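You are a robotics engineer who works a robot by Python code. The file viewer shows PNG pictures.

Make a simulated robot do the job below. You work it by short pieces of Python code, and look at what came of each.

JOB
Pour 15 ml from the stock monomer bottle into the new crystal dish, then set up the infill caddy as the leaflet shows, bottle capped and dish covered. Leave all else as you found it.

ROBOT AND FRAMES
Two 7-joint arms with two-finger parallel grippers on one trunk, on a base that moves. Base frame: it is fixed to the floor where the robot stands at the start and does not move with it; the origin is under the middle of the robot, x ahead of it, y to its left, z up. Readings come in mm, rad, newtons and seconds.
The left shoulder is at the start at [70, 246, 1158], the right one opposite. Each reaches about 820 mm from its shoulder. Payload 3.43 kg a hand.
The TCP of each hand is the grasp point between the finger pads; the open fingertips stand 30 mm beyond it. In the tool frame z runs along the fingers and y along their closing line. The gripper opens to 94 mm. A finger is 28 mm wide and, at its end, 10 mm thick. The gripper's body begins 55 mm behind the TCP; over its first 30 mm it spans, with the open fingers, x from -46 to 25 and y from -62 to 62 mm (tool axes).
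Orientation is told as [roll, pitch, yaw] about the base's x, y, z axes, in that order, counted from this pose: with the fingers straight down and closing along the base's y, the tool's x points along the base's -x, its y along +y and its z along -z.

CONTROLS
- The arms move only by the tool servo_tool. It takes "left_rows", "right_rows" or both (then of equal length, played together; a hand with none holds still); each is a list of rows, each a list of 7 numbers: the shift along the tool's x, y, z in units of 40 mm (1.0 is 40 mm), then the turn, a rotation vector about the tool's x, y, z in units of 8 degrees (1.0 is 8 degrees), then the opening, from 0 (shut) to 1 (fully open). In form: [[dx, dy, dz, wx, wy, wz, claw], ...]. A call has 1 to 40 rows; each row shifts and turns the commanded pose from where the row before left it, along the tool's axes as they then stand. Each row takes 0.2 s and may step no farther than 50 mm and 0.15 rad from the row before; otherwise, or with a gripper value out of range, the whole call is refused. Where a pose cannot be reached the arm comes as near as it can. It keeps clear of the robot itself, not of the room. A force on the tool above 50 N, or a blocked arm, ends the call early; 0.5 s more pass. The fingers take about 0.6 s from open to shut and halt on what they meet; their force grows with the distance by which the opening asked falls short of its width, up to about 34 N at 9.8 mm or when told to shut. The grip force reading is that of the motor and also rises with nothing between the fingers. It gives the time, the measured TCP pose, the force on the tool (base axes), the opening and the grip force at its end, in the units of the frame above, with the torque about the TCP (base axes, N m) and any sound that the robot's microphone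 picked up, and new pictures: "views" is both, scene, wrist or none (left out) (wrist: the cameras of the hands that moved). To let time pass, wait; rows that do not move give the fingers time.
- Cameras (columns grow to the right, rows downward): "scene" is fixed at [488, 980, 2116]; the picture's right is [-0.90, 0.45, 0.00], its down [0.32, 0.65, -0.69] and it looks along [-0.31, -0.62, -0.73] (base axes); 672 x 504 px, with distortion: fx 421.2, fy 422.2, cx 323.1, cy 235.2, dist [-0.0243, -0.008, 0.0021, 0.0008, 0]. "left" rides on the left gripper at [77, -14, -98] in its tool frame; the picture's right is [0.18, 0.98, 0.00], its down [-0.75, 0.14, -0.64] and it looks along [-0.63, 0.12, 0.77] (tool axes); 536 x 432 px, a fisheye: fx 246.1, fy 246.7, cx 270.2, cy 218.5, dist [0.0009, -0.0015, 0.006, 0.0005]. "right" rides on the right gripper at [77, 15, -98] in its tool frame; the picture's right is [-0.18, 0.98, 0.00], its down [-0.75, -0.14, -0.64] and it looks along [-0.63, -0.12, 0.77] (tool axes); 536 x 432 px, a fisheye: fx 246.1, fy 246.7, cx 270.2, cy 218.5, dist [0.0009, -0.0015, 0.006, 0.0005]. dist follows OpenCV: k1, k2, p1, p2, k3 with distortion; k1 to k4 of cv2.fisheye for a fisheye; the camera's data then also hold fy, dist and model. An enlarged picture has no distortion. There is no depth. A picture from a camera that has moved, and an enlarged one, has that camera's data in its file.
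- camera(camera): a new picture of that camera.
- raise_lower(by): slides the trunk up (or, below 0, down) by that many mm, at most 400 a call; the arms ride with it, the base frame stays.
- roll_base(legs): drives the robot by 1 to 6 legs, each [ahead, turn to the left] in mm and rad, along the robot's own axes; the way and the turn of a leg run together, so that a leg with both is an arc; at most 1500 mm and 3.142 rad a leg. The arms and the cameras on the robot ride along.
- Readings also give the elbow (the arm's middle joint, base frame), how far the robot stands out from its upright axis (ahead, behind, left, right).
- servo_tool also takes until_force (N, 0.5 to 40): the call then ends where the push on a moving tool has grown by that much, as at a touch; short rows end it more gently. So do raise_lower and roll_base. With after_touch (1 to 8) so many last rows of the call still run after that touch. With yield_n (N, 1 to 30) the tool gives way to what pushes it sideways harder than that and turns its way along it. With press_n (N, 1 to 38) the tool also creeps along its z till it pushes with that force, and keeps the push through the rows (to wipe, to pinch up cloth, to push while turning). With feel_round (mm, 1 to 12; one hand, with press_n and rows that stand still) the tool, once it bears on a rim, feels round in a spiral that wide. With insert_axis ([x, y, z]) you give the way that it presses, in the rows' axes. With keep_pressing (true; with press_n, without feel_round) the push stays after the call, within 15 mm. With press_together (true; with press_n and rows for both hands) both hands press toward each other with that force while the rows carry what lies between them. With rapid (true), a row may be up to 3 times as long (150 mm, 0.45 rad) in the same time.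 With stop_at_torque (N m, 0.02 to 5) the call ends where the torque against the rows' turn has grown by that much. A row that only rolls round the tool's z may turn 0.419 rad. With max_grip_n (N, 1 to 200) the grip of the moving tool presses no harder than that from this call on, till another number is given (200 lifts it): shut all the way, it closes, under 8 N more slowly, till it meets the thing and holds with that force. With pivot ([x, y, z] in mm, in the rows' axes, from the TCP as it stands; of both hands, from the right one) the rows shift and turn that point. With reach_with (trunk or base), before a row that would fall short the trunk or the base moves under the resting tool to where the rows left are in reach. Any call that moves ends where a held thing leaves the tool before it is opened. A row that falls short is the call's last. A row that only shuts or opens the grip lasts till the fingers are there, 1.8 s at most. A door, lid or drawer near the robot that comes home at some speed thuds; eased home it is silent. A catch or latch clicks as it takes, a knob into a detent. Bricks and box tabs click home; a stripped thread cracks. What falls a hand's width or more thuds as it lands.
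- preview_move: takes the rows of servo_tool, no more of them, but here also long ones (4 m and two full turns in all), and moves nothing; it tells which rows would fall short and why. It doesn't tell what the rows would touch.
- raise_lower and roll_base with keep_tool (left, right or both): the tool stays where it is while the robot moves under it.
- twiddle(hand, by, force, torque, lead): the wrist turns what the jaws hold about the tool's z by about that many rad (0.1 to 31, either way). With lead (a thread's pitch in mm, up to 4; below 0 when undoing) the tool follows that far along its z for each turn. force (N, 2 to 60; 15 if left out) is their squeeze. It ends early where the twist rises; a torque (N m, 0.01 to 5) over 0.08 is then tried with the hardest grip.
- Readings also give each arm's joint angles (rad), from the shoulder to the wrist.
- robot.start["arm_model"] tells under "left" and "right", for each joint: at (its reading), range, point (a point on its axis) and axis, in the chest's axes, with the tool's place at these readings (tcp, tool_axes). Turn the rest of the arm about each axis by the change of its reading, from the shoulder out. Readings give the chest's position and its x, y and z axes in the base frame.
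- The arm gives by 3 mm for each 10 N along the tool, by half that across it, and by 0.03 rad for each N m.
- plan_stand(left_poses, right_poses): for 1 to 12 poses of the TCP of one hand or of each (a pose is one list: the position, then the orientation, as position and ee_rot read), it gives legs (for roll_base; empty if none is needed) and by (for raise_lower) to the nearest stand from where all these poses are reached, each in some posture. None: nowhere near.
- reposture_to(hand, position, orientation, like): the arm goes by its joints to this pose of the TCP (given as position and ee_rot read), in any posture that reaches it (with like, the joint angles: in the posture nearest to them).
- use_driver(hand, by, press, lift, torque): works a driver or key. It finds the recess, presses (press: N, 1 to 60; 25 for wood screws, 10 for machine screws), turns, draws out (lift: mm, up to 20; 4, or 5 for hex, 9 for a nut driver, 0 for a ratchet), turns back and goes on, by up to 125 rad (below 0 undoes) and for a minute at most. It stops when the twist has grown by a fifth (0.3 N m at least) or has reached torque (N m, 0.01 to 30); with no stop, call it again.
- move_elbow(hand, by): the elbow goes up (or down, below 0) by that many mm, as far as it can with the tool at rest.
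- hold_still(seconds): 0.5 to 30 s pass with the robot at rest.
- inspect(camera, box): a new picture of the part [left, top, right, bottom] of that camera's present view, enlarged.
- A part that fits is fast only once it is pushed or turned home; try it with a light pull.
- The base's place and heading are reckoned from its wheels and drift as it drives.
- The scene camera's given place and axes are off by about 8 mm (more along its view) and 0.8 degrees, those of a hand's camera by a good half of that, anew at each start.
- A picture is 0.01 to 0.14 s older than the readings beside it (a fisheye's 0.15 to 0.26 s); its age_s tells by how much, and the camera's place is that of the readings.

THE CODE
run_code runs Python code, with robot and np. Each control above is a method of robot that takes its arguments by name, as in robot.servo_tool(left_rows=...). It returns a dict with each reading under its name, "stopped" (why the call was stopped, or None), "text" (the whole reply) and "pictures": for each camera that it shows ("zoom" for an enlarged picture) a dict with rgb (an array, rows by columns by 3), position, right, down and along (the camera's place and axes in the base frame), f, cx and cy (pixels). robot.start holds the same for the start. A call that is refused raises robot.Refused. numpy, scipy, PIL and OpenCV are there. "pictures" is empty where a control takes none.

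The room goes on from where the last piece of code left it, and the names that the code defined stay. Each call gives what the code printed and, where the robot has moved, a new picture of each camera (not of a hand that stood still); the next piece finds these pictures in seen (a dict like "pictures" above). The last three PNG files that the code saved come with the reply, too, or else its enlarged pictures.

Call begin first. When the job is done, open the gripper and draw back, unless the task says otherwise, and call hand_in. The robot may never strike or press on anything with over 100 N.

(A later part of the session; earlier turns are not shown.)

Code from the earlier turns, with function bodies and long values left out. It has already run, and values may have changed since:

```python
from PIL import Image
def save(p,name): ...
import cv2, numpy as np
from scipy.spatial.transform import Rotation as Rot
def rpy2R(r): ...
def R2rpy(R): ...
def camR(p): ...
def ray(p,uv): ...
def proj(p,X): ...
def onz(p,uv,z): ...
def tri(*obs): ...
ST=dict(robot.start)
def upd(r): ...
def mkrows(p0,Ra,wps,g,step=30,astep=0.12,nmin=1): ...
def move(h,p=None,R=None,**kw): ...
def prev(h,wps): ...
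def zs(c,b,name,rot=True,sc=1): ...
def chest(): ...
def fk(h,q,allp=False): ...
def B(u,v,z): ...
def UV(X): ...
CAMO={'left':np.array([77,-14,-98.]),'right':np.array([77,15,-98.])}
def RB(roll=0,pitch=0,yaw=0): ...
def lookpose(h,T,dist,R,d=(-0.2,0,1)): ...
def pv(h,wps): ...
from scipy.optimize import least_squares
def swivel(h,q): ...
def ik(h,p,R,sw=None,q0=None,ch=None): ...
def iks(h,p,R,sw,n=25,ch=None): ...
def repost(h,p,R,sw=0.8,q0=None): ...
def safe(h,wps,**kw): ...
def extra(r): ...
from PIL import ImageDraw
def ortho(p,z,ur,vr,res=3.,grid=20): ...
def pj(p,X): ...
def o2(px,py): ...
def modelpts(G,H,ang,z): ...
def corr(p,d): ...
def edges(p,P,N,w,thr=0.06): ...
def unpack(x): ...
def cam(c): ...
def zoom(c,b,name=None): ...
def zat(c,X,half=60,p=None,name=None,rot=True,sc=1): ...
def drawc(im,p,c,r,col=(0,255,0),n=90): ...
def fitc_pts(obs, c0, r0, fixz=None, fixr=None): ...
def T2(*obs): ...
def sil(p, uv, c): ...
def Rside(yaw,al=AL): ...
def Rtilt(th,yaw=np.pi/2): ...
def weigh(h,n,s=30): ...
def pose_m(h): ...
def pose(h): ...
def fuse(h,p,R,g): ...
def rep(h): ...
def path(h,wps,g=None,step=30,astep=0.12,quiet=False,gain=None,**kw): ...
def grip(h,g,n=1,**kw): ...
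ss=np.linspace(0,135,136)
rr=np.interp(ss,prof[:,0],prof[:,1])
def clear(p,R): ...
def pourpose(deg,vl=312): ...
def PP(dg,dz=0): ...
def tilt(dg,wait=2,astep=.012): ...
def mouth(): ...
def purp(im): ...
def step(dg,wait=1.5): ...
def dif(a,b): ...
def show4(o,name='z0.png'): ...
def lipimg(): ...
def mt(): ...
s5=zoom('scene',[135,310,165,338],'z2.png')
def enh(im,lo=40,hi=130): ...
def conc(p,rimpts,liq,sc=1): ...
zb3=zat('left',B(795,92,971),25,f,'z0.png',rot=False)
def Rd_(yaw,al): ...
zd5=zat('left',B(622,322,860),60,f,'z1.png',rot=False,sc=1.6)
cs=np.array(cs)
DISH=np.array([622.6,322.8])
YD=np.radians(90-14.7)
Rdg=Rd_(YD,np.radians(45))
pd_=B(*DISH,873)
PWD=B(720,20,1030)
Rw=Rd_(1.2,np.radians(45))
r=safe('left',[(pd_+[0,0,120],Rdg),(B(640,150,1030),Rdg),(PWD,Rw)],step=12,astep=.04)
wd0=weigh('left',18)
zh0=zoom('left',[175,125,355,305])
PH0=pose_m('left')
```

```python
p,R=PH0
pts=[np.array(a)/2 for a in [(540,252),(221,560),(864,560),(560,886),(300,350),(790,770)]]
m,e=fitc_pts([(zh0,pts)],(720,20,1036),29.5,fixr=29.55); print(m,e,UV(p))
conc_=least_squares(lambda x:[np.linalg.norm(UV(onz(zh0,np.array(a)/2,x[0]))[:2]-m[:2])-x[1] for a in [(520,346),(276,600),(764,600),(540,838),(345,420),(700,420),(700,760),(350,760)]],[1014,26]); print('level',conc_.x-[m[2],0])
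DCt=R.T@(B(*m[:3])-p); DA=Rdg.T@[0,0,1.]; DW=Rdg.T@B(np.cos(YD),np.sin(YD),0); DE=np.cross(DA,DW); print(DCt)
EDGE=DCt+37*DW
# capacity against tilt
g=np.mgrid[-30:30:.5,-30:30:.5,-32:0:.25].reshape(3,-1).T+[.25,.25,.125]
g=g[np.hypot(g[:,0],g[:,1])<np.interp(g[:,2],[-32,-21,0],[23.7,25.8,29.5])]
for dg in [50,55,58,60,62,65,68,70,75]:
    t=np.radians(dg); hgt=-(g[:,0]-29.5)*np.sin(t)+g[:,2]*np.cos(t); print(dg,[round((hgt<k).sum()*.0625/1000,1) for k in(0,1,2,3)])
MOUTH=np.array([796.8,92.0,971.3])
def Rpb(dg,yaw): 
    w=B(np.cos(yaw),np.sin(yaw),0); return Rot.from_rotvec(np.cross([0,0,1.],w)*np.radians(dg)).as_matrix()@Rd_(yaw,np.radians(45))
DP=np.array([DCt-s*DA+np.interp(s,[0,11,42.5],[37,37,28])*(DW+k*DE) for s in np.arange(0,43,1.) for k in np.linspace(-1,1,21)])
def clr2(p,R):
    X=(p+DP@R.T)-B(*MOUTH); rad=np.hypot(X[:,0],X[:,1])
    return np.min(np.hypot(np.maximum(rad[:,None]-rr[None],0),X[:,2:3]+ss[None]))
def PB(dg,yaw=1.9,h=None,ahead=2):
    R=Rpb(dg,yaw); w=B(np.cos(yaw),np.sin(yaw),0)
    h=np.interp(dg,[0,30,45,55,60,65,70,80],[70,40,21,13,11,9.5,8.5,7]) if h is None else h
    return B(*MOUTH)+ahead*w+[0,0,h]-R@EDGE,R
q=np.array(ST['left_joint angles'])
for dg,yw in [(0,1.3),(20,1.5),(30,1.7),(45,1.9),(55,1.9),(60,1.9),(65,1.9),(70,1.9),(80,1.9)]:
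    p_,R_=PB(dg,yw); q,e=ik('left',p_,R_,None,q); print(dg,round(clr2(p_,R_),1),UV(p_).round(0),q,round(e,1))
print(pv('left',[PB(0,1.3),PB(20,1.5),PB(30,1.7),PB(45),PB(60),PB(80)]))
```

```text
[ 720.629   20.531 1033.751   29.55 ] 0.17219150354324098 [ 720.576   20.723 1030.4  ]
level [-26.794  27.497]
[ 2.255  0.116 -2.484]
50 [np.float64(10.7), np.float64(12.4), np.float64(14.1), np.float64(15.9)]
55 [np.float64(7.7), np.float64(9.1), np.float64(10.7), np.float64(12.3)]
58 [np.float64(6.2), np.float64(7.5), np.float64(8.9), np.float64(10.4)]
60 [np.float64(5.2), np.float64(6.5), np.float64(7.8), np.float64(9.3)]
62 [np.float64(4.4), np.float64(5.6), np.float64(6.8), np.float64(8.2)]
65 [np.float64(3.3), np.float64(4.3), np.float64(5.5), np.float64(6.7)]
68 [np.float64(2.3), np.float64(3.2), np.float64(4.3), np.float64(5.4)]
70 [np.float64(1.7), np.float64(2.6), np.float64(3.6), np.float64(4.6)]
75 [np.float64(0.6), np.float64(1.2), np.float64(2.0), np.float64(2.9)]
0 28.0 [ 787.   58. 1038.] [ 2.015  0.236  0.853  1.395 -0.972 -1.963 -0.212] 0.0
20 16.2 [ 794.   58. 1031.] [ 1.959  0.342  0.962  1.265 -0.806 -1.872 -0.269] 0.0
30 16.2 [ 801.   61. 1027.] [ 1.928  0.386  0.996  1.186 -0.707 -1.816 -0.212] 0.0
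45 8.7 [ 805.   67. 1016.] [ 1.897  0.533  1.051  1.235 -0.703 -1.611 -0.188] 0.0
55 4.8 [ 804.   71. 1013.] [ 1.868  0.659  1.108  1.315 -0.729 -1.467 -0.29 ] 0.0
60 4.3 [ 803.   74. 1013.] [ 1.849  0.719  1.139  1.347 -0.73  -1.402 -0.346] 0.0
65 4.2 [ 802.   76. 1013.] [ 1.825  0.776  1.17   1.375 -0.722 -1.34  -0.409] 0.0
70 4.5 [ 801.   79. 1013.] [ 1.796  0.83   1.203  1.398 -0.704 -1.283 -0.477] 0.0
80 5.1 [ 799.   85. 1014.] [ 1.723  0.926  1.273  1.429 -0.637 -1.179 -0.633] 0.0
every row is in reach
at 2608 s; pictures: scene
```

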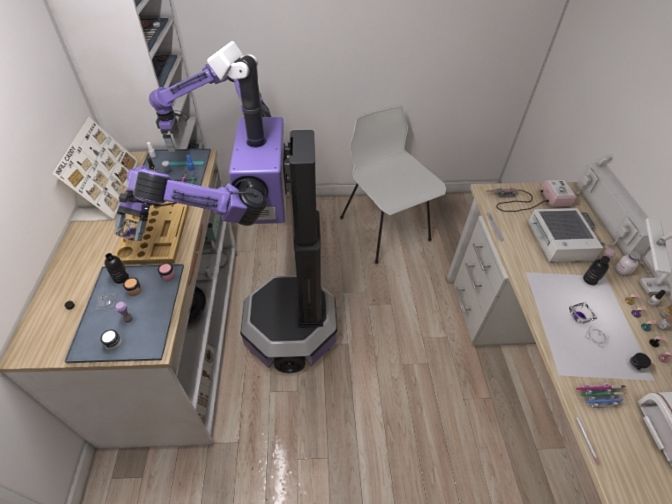

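```python
for dg in [30,34,36,38,40,42,44,46,48]:
    t=np.radians(dg); hgt=-(g[:,0]-29.5)*np.sin(t)+g[:,2]*np.cos(t); print(dg,[round(float((hgt<k).sum())*.0625/1000,1) for k in(0,1,2,3)])
r=safe('left',[PB(0,1.3,h=68),PB(10,1.6,h=55),PB(22,1.9,h=42)],step=10,astep=.03)
yw=1.9-np.pi/2
Rs=RB(0,-1.07,yw); dv=B(np.cos(yw),np.sin(yw),0)
pr=B(*MOUTH)+[0,0,6]-255*dv-Rs@CAMO['right']; print(UV(pr))
r=safe('right',[(B(620,-250,1060),RB(0,-0.6,0.2)),(pr-40*dv,Rs),(pr,Rs)],step=25)
robot.hold_still(seconds=1)
fr=cam('right'); zs1=zat('right',B(*MOUTH)+[0,0,20],40,fr,'z0.png',sc=1.6)
```

```text
30 [31.5, 34.0, 36.6, 39.2]
34 [26.0, 28.5, 31.0, 33.6]
36 [23.5, 25.9, 28.3, 30.8]
38 [21.1, 23.4, 25.8, 28.2]
40 [19.0, 21.2, 23.4, 25.8]
42 [17.0, 19.1, 21.2, 23.5]
44 [15.2, 17.2, 19.3, 21.4]
46 [13.6, 15.4, 17.4, 19.4]
48 [12.1, 13.8, 15.7, 17.6]
left UV [ 808.    60.2 1025.2] meas [ 808.3   60.1 1026.2] F [-0.1, -0.6, -2.6] w 78.0 gf 19.8 stop None
[676.676  35.11  997.792]
right UV [676.1  34.6 997.6] meas [675.6  34.2 997.5] F [-0.6, 0.1, -0.5] w 93.7 gf 0.1 stop None
at 2621 s; pictures: scene, right, left, z0.png
```

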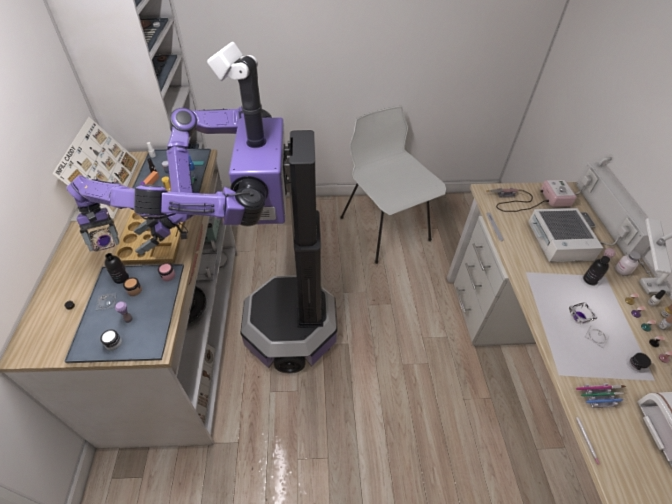

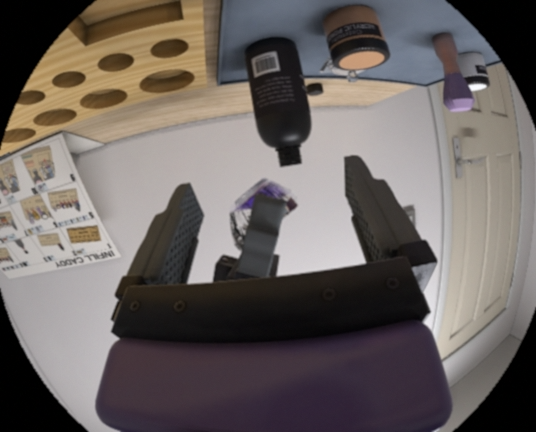

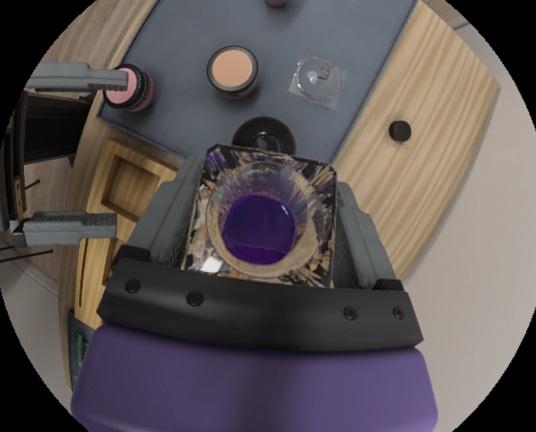

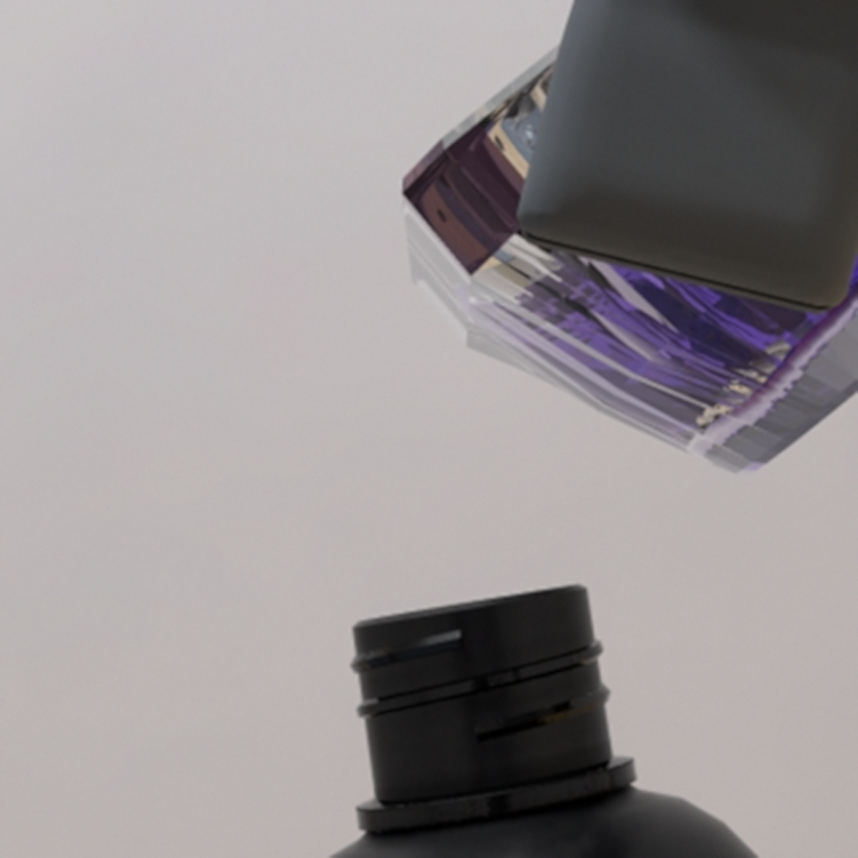

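```python
WV=B(np.cos(1.9),np.sin(1.9),0); LV=np.cross([0,0,1.],WV)
def plane(p,O,e1,e2,r1,r2,res=10,grid=5):
    a=np.arange(r1[0],r1[1],1/res); b=np.arange(r2[1],r2[0],-1/res); A,Bq=np.meshgrid(a,b)
    X=O+A[...,None]*e1+Bq[...,None]*e2
    uv=pj(p,X.reshape(-1,3)).reshape(*A.shape,2).astype(np.float32)
    im=Image.fromarray(cv2.remap(p['rgb'],uv[...,0],uv[...,1],cv2.INTER_CUBIC)); d=ImageDraw.Draw(im)
    if grid:
        for i in range(int(np.ceil(r1[0]/grid))*grid,int(r1[1]),grid):
            x=(i-r1[0])*res; d.text((x-5,2),str(i),fill=(255,0,0))
            for j in range(int(np.ceil(r2[0]/grid))*grid,int(r2[1]),grid):
                y=(r2[1]-j)*res; d.point([(x,y),(x+1,y),(x-1,y),(x,y+1),(x,y-1)],fill=(255,0,0))
        for j in range(int(np.ceil(r2[0]/grid))*grid,int(r2[1]),grid): d.text((2,(r2[1]-j)*res-5),str(j),fill=(255,0,0))
    return im
UP=np.array([0,0,1.])
def sidev(res=10,grid=5):
    z=zoom('right',[250,125,330,205]); return plane(z,B(*MOUTH),-WV,UP,(-22,30),(-22,28),res,grid)
def topv(): return zoom('left',[225,100,325,200])
r=path('left',[PB(32,1.9,h=19,ahead=-1)],step=4,astep=.015,gain=.2)
robot.hold_still(seconds=1.5)
sidev(14).save('z0.png'); zt_=topv(); im=Image.fromarray(zt_['rgb']); drawc(im,zt_,MOUTH,11.75)
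p,R=pose_m('left'); d=ImageDraw.Draw(im)
for X in [p+R@EDGE,p+R@(EDGE-7.5*DW)]:
    u,v=pj(zt_,X)[0]; d.ellipse([u-2,v-2,u+2,v+2],fill=(255,0,0))
im.resize((1072,1072),Image.BICUBIC).save('z1.png')
```

```text
left UV [ 808.1   59.8 1006.9] meas [ 809.9   59.8 1006.7] F [0.5, 0.1, -2.3] w 78.0 gf 20.4 stop None
at 2626 s; pictures: scene, left, z0.png, z1.png
```

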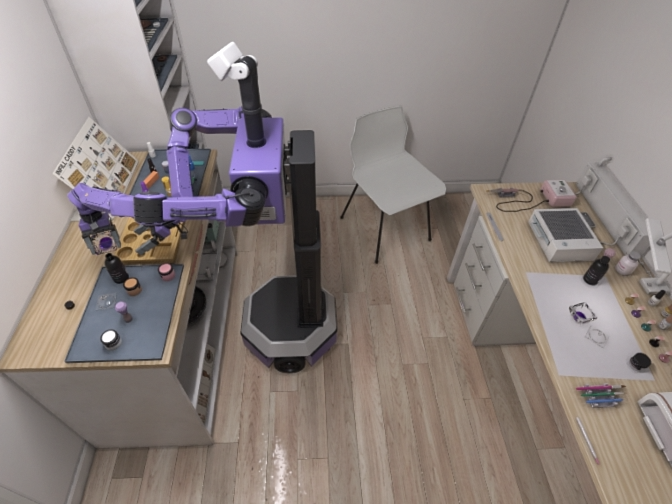

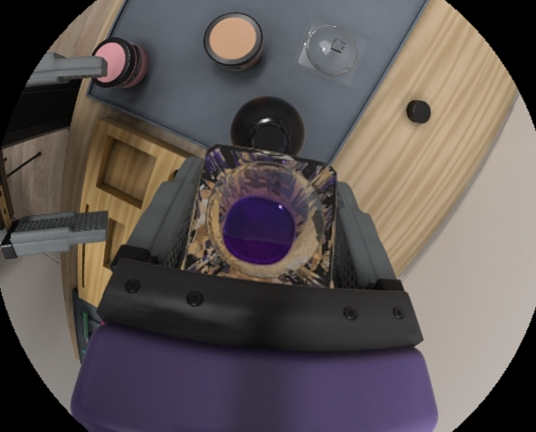

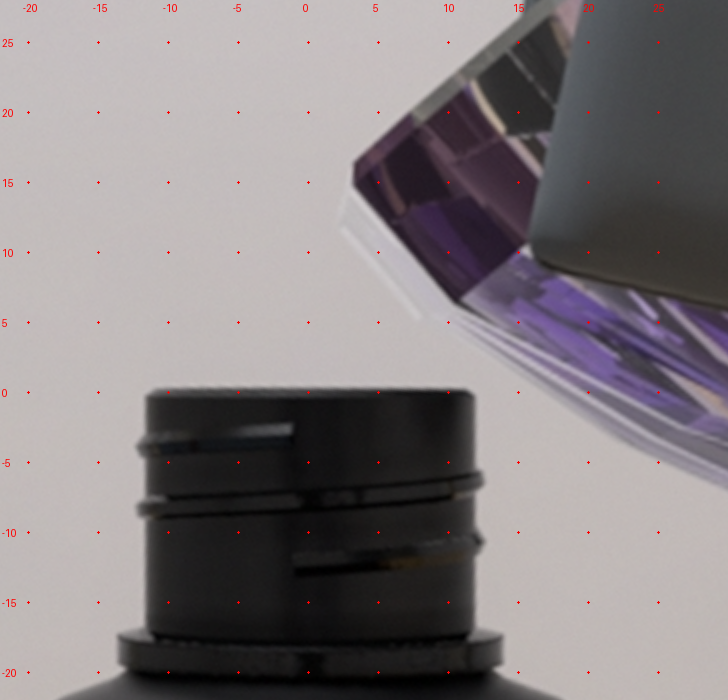

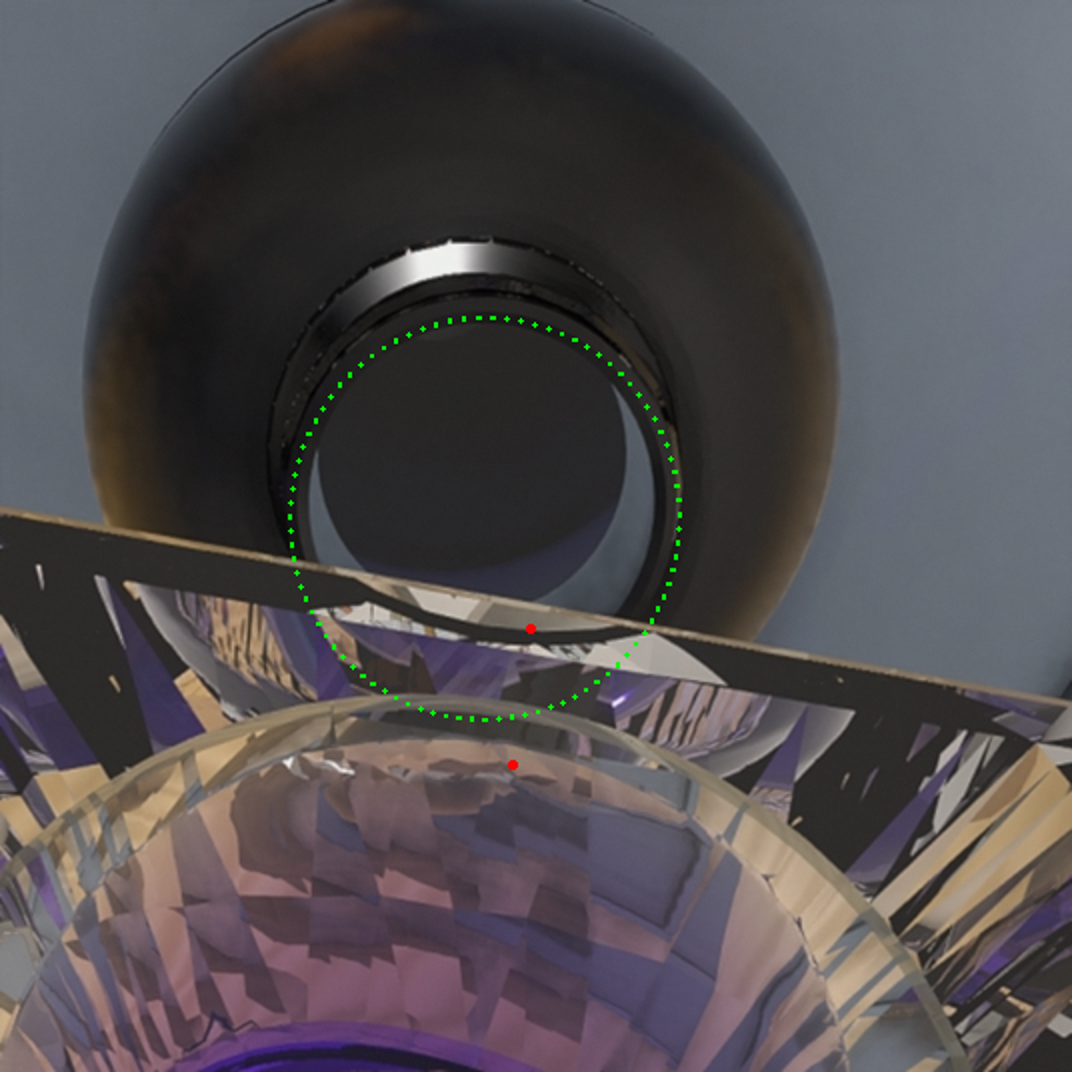

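```python
def latoff(zt_,pts):
    m,e=fitc_pts([(zt_,[np.array(a)/2 for a in pts])],MOUTH,10.45,fixz=971.3)
    p,R=pose_m('left'); d=p+R@EDGE-B(*m[:3]); print('mouth',m,round(e,2),'edge-mouth: ahead',d@WV,'lat',d@LV,'up',d[2]); return d@LV
lo=latoff(zt_,[(480,317),(309,490),(657,495),(360,365),(610,370),(630,595),(325,560)])
print('dish tilt about pour dir', np.degrees((pose_m('left')[1]@DE)[2]))
```

```text
mouth [796.014  93.273 971.3    10.436] 0.08 edge-mouth: ahead -3.070378970022169 lat -2.435630842213979 up 18.79002074130028
dish tilt about pour dir 0.11159994428357423
at 2626 s; pictures: none, as the robot has not moved
```

```python
p,R=pose('left'); ET=R.T@(B(*MOUTH)-2.7*WV+13.5*UP-2.2*LV-p)
def PB2(dg,ahead=0,dz=0):
    R=Rpb(dg,1.9); h=np.interp(dg,[25,32,38,42,46,50],[17,13.5,10.9,9.8,8.7,8])+dz
    return B(*MOUTH)+ahead*WV+h*UP-R@ET,R
def topim():
    z=zoom('left',[225,110,325,210]); return z['rgb']
def dstep(dg,waits=(1.0,),**k):
    r=path('left',[PB2(dg,**k)],step=2,astep=.009,gain=0,quiet=True)
    rows=[]
    for w_ in waits:
        if w_: robot.hold_still(seconds=w_)
        rows.append(np.hstack([cv2.resize(np.array(sidev(10,0)),(520,500)),cv2.resize(topim(),(500,500))]))
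    return rows
rows=dstep(37,(1.5,)); Image.fromarray(np.vstack(rows)).save('z0.png')
```

```text
at 2630 s; pictures: scene, left, z0.png
```

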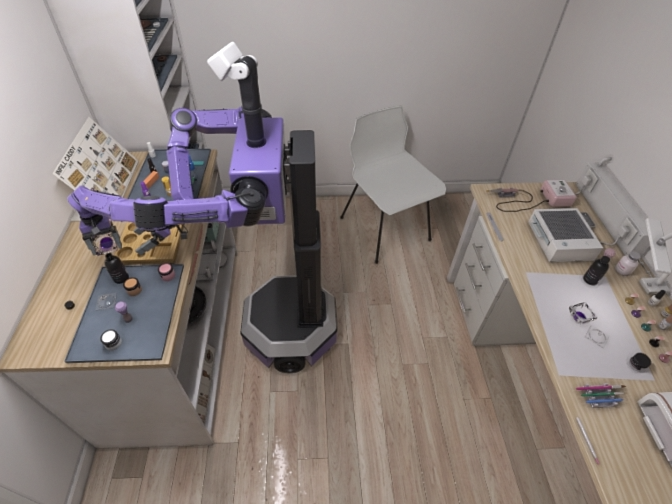

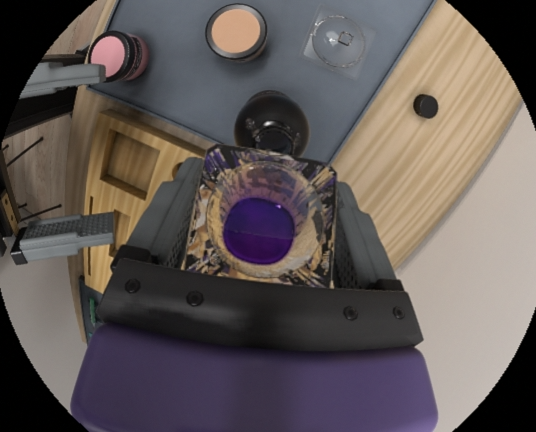

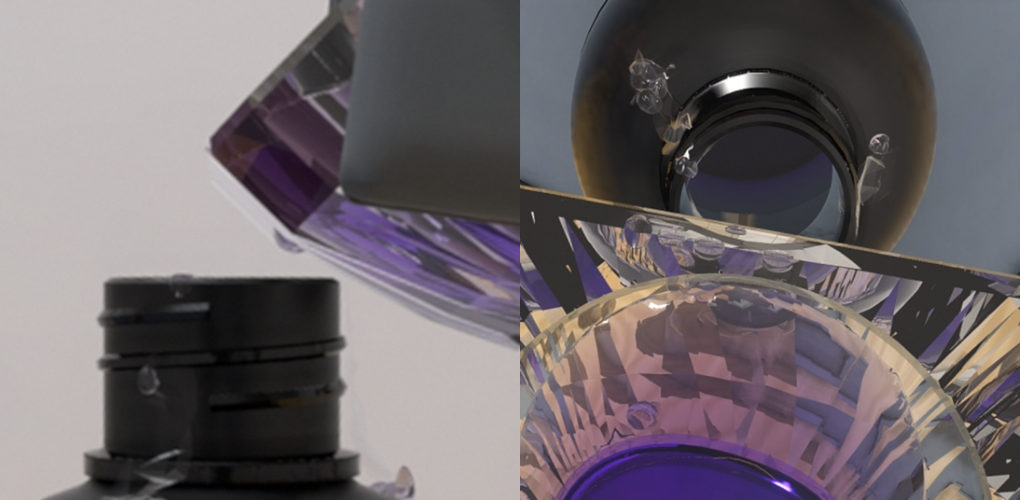

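```python
r=path('left',[PB2(31),PB2(25)],step=3,astep=.025,gain=0,quiet=True)
robot.hold_still(seconds=2)
a=np.hstack([cv2.resize(np.array(sidev(10,0)),(520,500)),cv2.resize(topim(),(500,500))]); Image.fromarray(a).save('z0.png')
fr=cam('right'); z=zat('right',B(797,92,900),85,fr,'z1.png',sc=1.8)
z=zoom('scene',[92,245,142,300],'z2.png')
```

```text
at 2634 s; pictures: scene, left, z0.png, z1.png, z2.png
```

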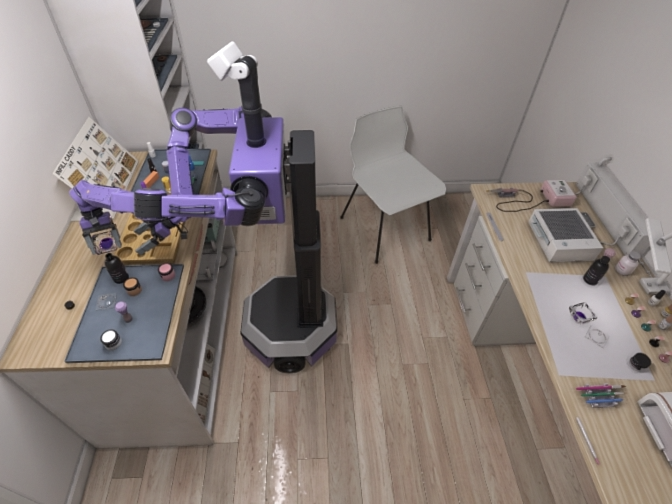

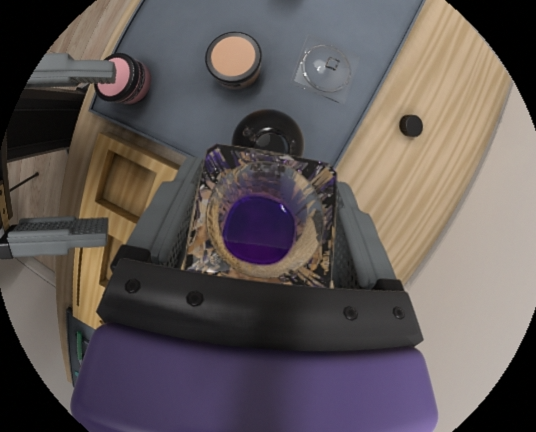

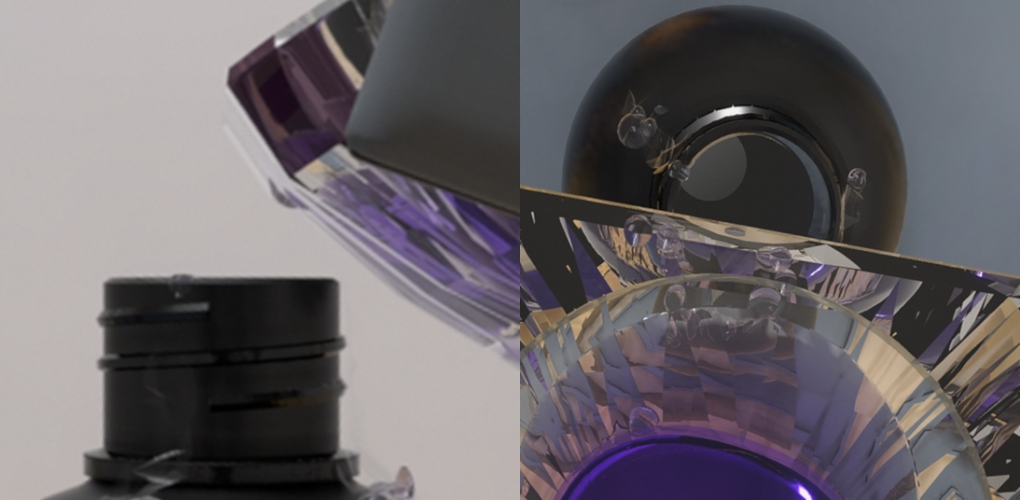

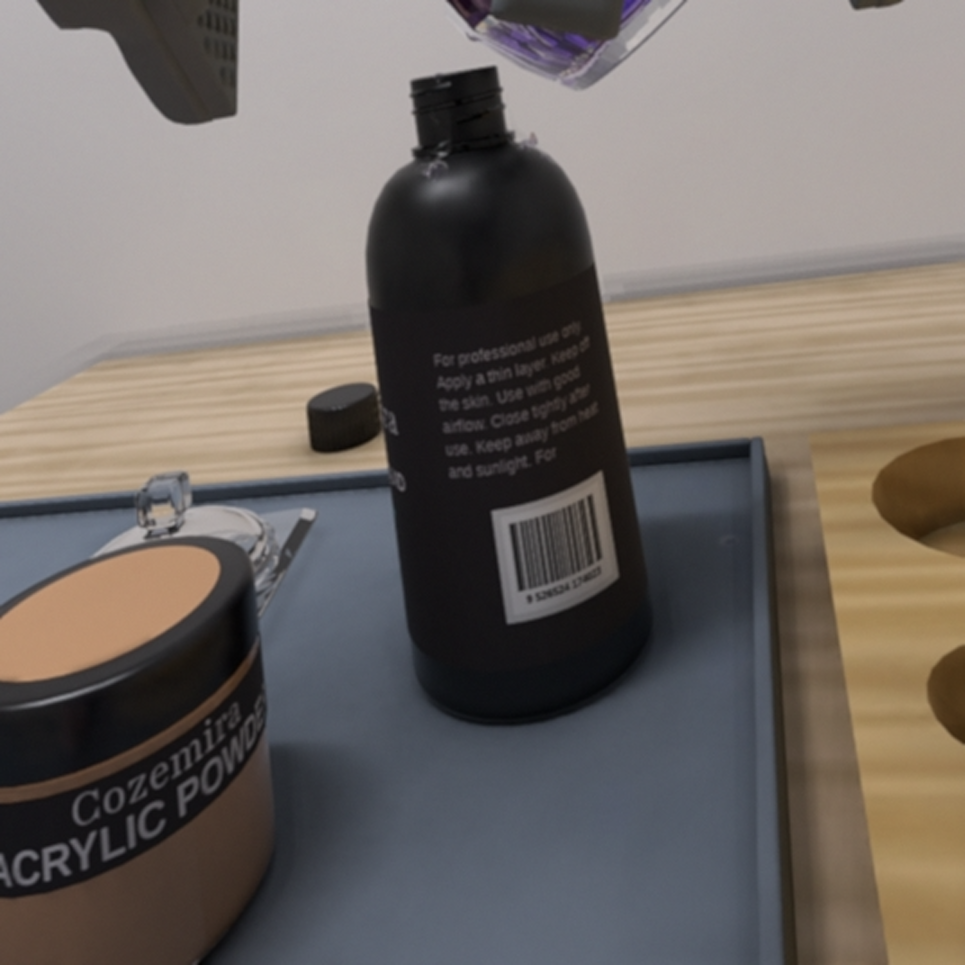

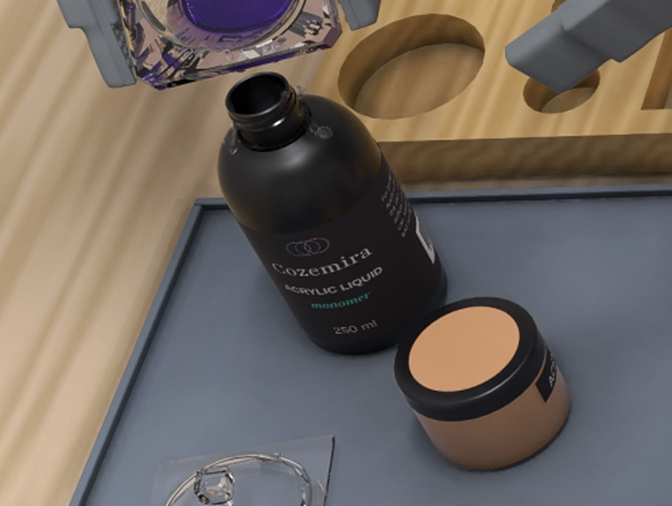

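```python
r=path('right',[(pr-50*dv,Rs)],quiet=True)
r=path('left',[PB(22,1.9,h=42),PB(10,1.6,h=55),PB(0,1.3,h=68)],step=8,astep=.025,quiet=True)
robot.hold_still(seconds=8)
wd1=weigh('left',14); print('g removed',(wd1.mean()-wd0.mean())/9.81e-3)
zh1=zoom('left',[175,125,355,305]); Image.fromarray(np.hstack([zh0['rgb'],zh1['rgb']])).resize((1608,804),Image.BICUBIC).save('z0.png')
```

```text
weigh [-2.41 -2.39 -2.34 -2.38 -2.38 -2.35 -2.35 -2.37 -2.39 -2.34 -2.4  -2.33 -2.35 -2.36] mean [ 0.016  0.006 -2.367]
g removed 1.6504053201301032
at 3070 s; pictures: scene, right, left, z0.png
```

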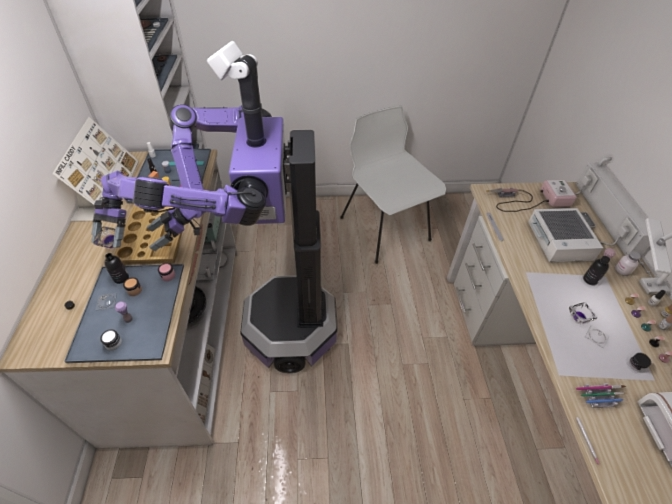

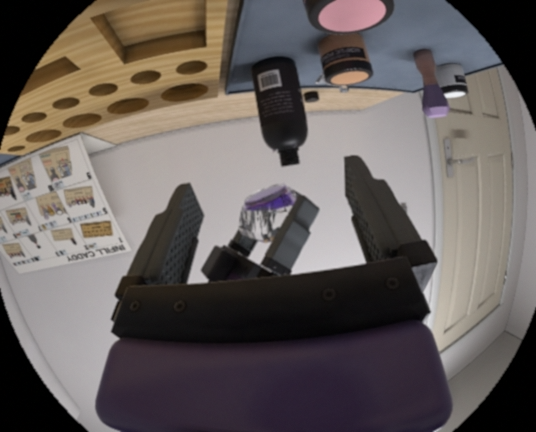

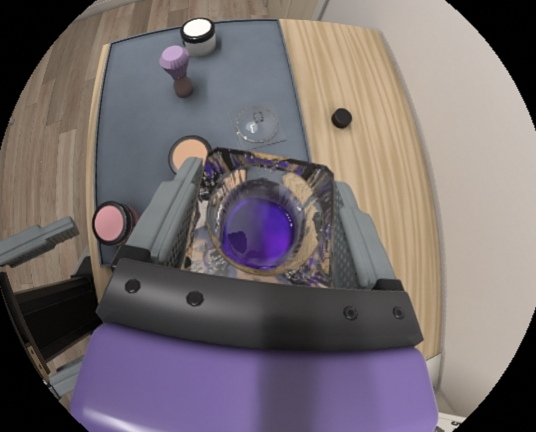

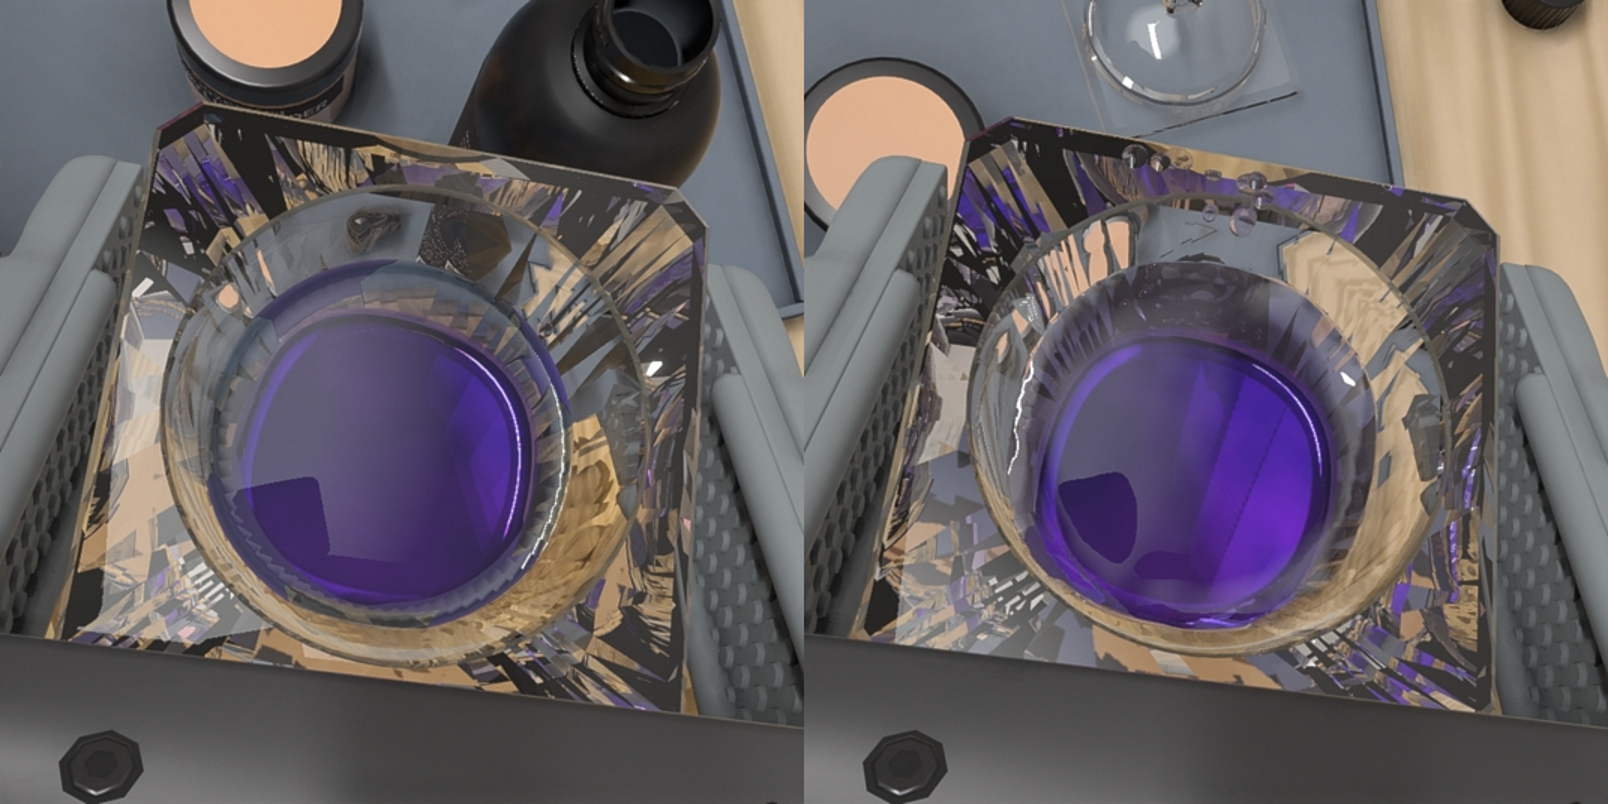

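```python
r=path('left',[PB(0,1.9,h=68)],step=8,astep=.04,quiet=True)
robot.hold_still(seconds=1)
p,R=pose('left'); fr=cam('right'); z=zat('right',p,45,fr)
plane(z,p,-WV,UP,(-55,55),(-55,30),9,10).save('z0.png')
zh2=zoom('left',[175,125,355,305]); Image.fromarray(zh2['rgb']).resize((1072,1072),Image.BICUBIC).save('z1.png'); PH2=pose_m('left')
```

```text
at 3074 s; pictures: scene, left, z0.png, z1.png
```

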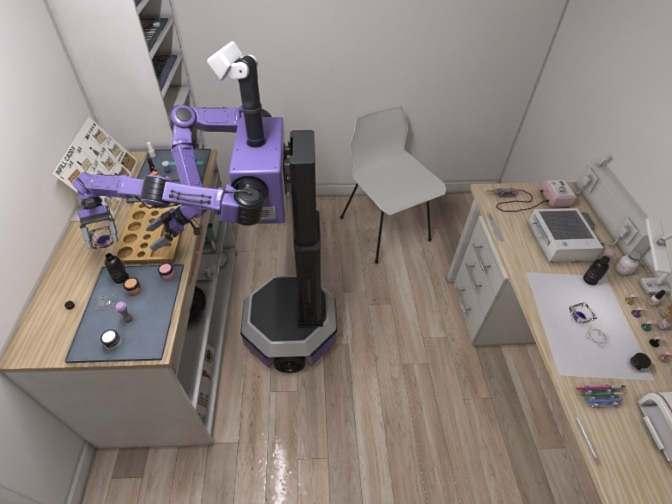

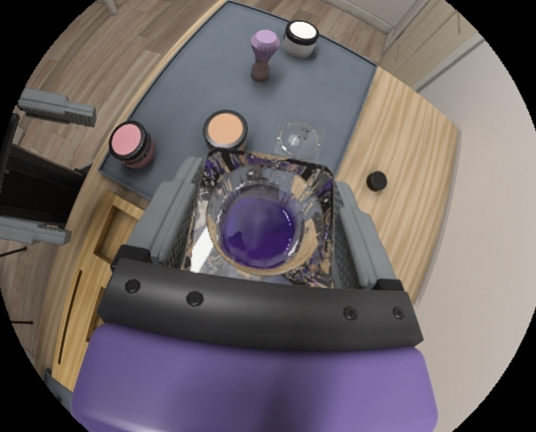

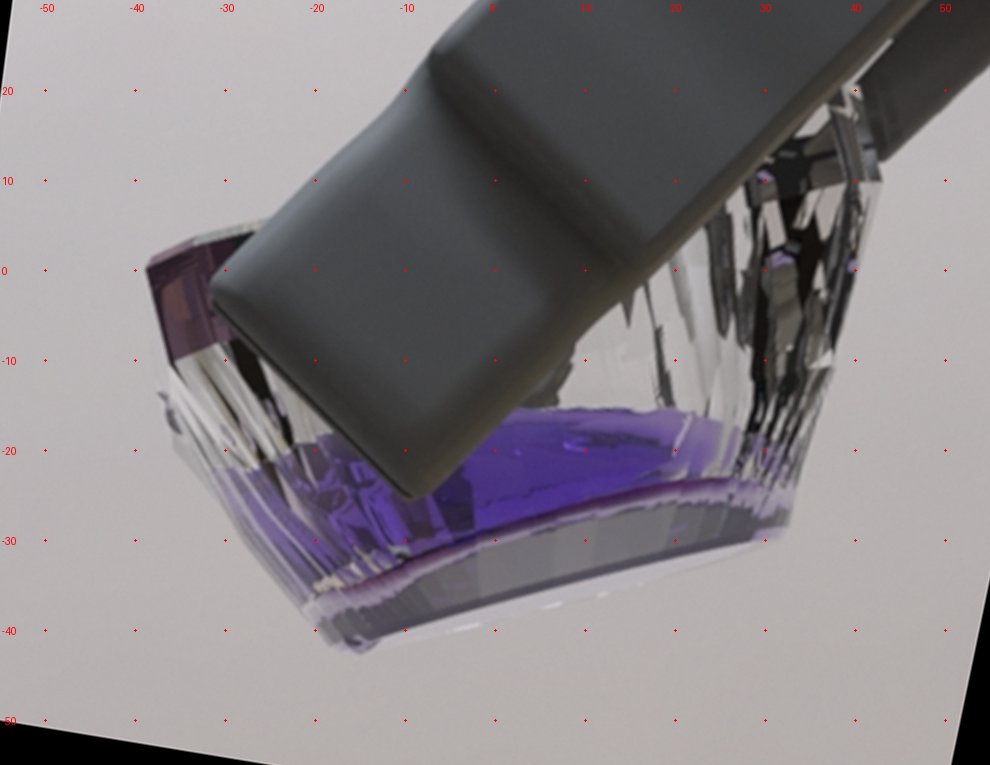

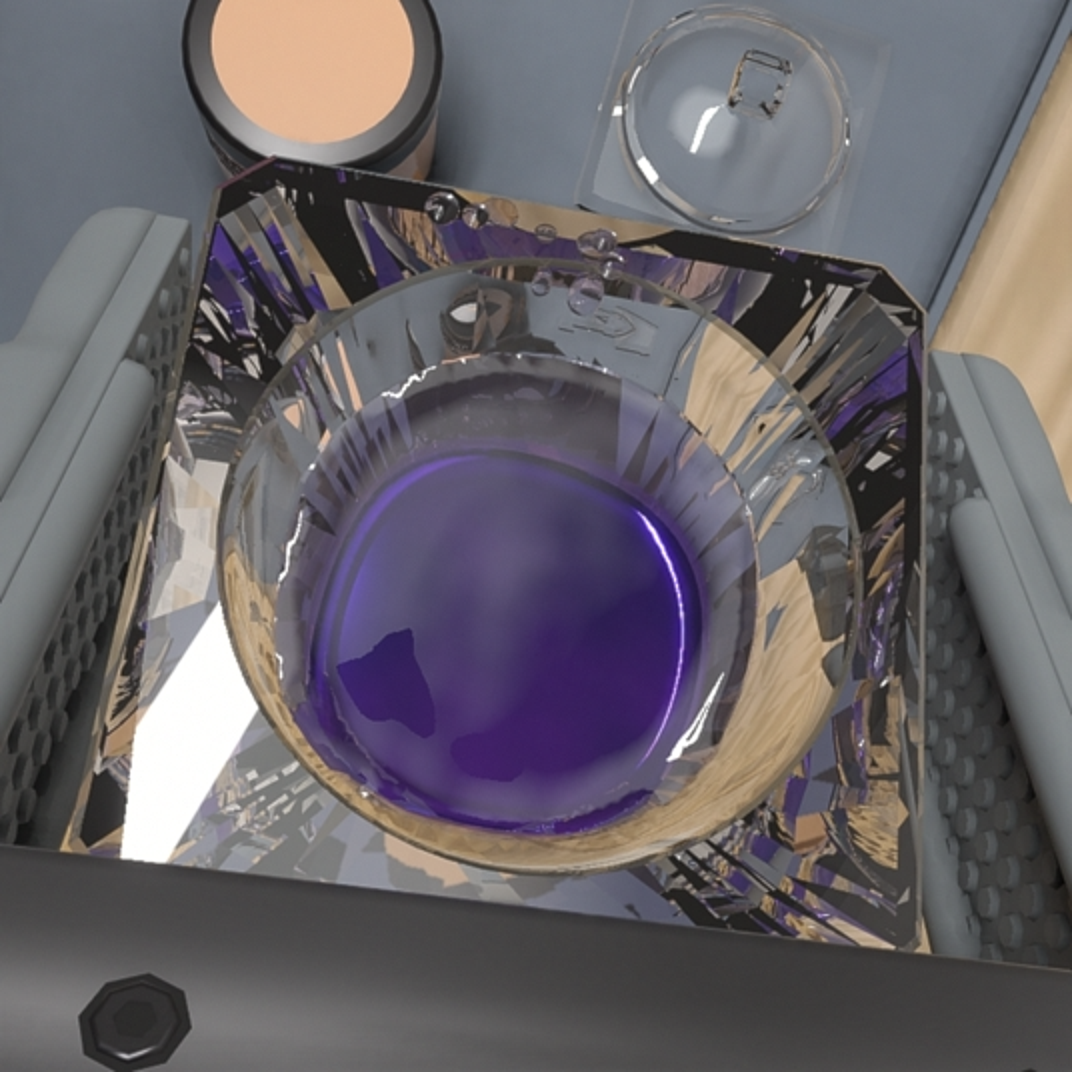

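```python
r=safe('right',[(B(620,-250,1060),RB(0,-0.6,0.2))],quiet=True)
A60=np.radians(60); Rl_=Rd_(YD,A60)
r=safe('left',[(B(780,70,1050),Rd_(1.5,A60)),(B(650,170,1040),Rl_),(B(*DISH,990),Rl_),(B(*DISH,890),Rl_)],step=12,astep=.035)
r=path('left',[(B(*DISH,866),Rl_)],step=2,until_force=3.5)
```

```text
left UV [622.5 323.  889.4] meas [622.4 323.2 889. ] F [0.8, -1.4, -2.9] w 77.9 gf 20.1 stop None
  >> stopped in row 9 (left hand): the force on the tool changed by as much as was asked; the commanded pose now lies on the row's line, as far along as the tool got
left UV [623.6 323.6 876.1] meas [623.6 323.6 876.1] F [0.9, 0.5, -2.7] w 77.9 gf 20.3 stop stopped in row 9 (left hand): the force on the tool changed by as much as was asked; the commanded pose now lies on the row's line, as far along as the tool got
at 3091 s; pictures: scene, right, left
```

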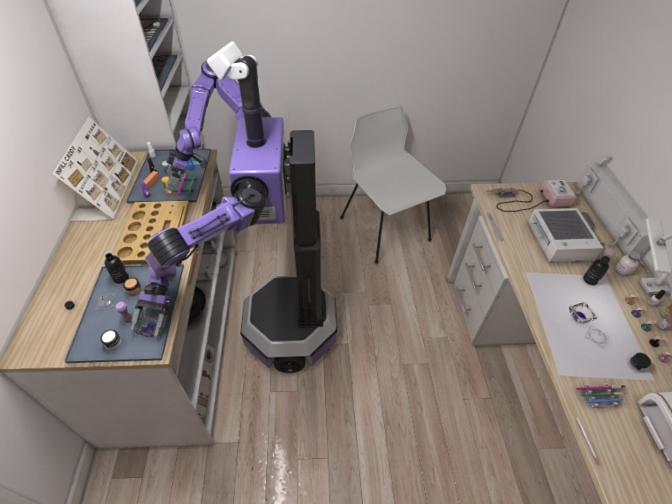

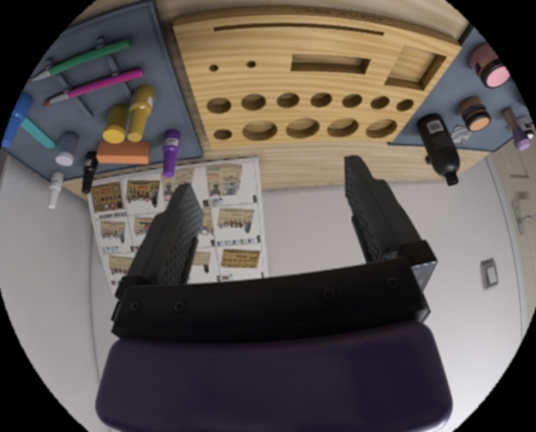

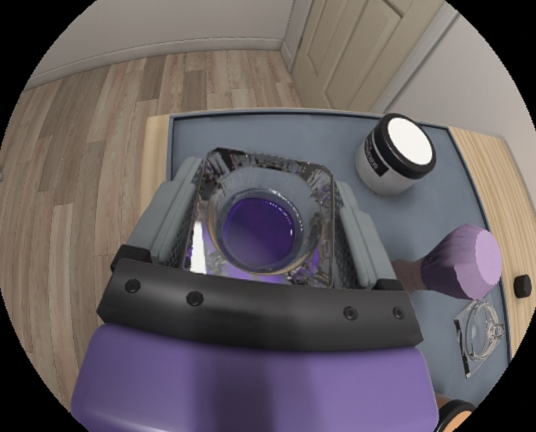

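```python
p,R=pose('left'); r=path('left',[(p-[0,0,1.5],R)],gain=0)
r=grip('left',0.86,3); r=grip('left',1.0,2)
p,R=pose('left')
r=path('left',[(p-50*R[:,2]+[0,0,15],R),(B(600,235,945),Rdg)],step=12)
robot.hold_still(seconds=4)
f=cam('left'); zd6=zat('left',B(622,322,860),60,f,'z1.png',rot=False,sc=1.6)
s6=zoom('scene',[135,310,165,338]); Image.fromarray(np.hstack([s5['rgb'],s6['rgb']])).save('z2.png')
```

```text
left UV [623.6 323.6 874.6] meas [623.8 323.7 876. ] F [0.7, 1.1, 1.5] w 77.9 gf 20.7 stop None
left UV [623.3 323.4 874.7] meas [622.6 323.  875. ] F [-0.2, -0.8, -0.8] w 81.0 gf 0.0 stop None
left UV [623.1 323.3 874.7] meas [622.7 323.1 874.7] F [-0.1, 0.1, -1.5] w 94.0 gf 0.1 stop None
left UV [599.8 235.3 945. ] meas [599.6 235.5 945. ] F [-0.6, 0.2, 0.0] w 94.0 gf 0.0 stop None
at 3100 s; pictures: scene, left, z1.png, z2.png
```

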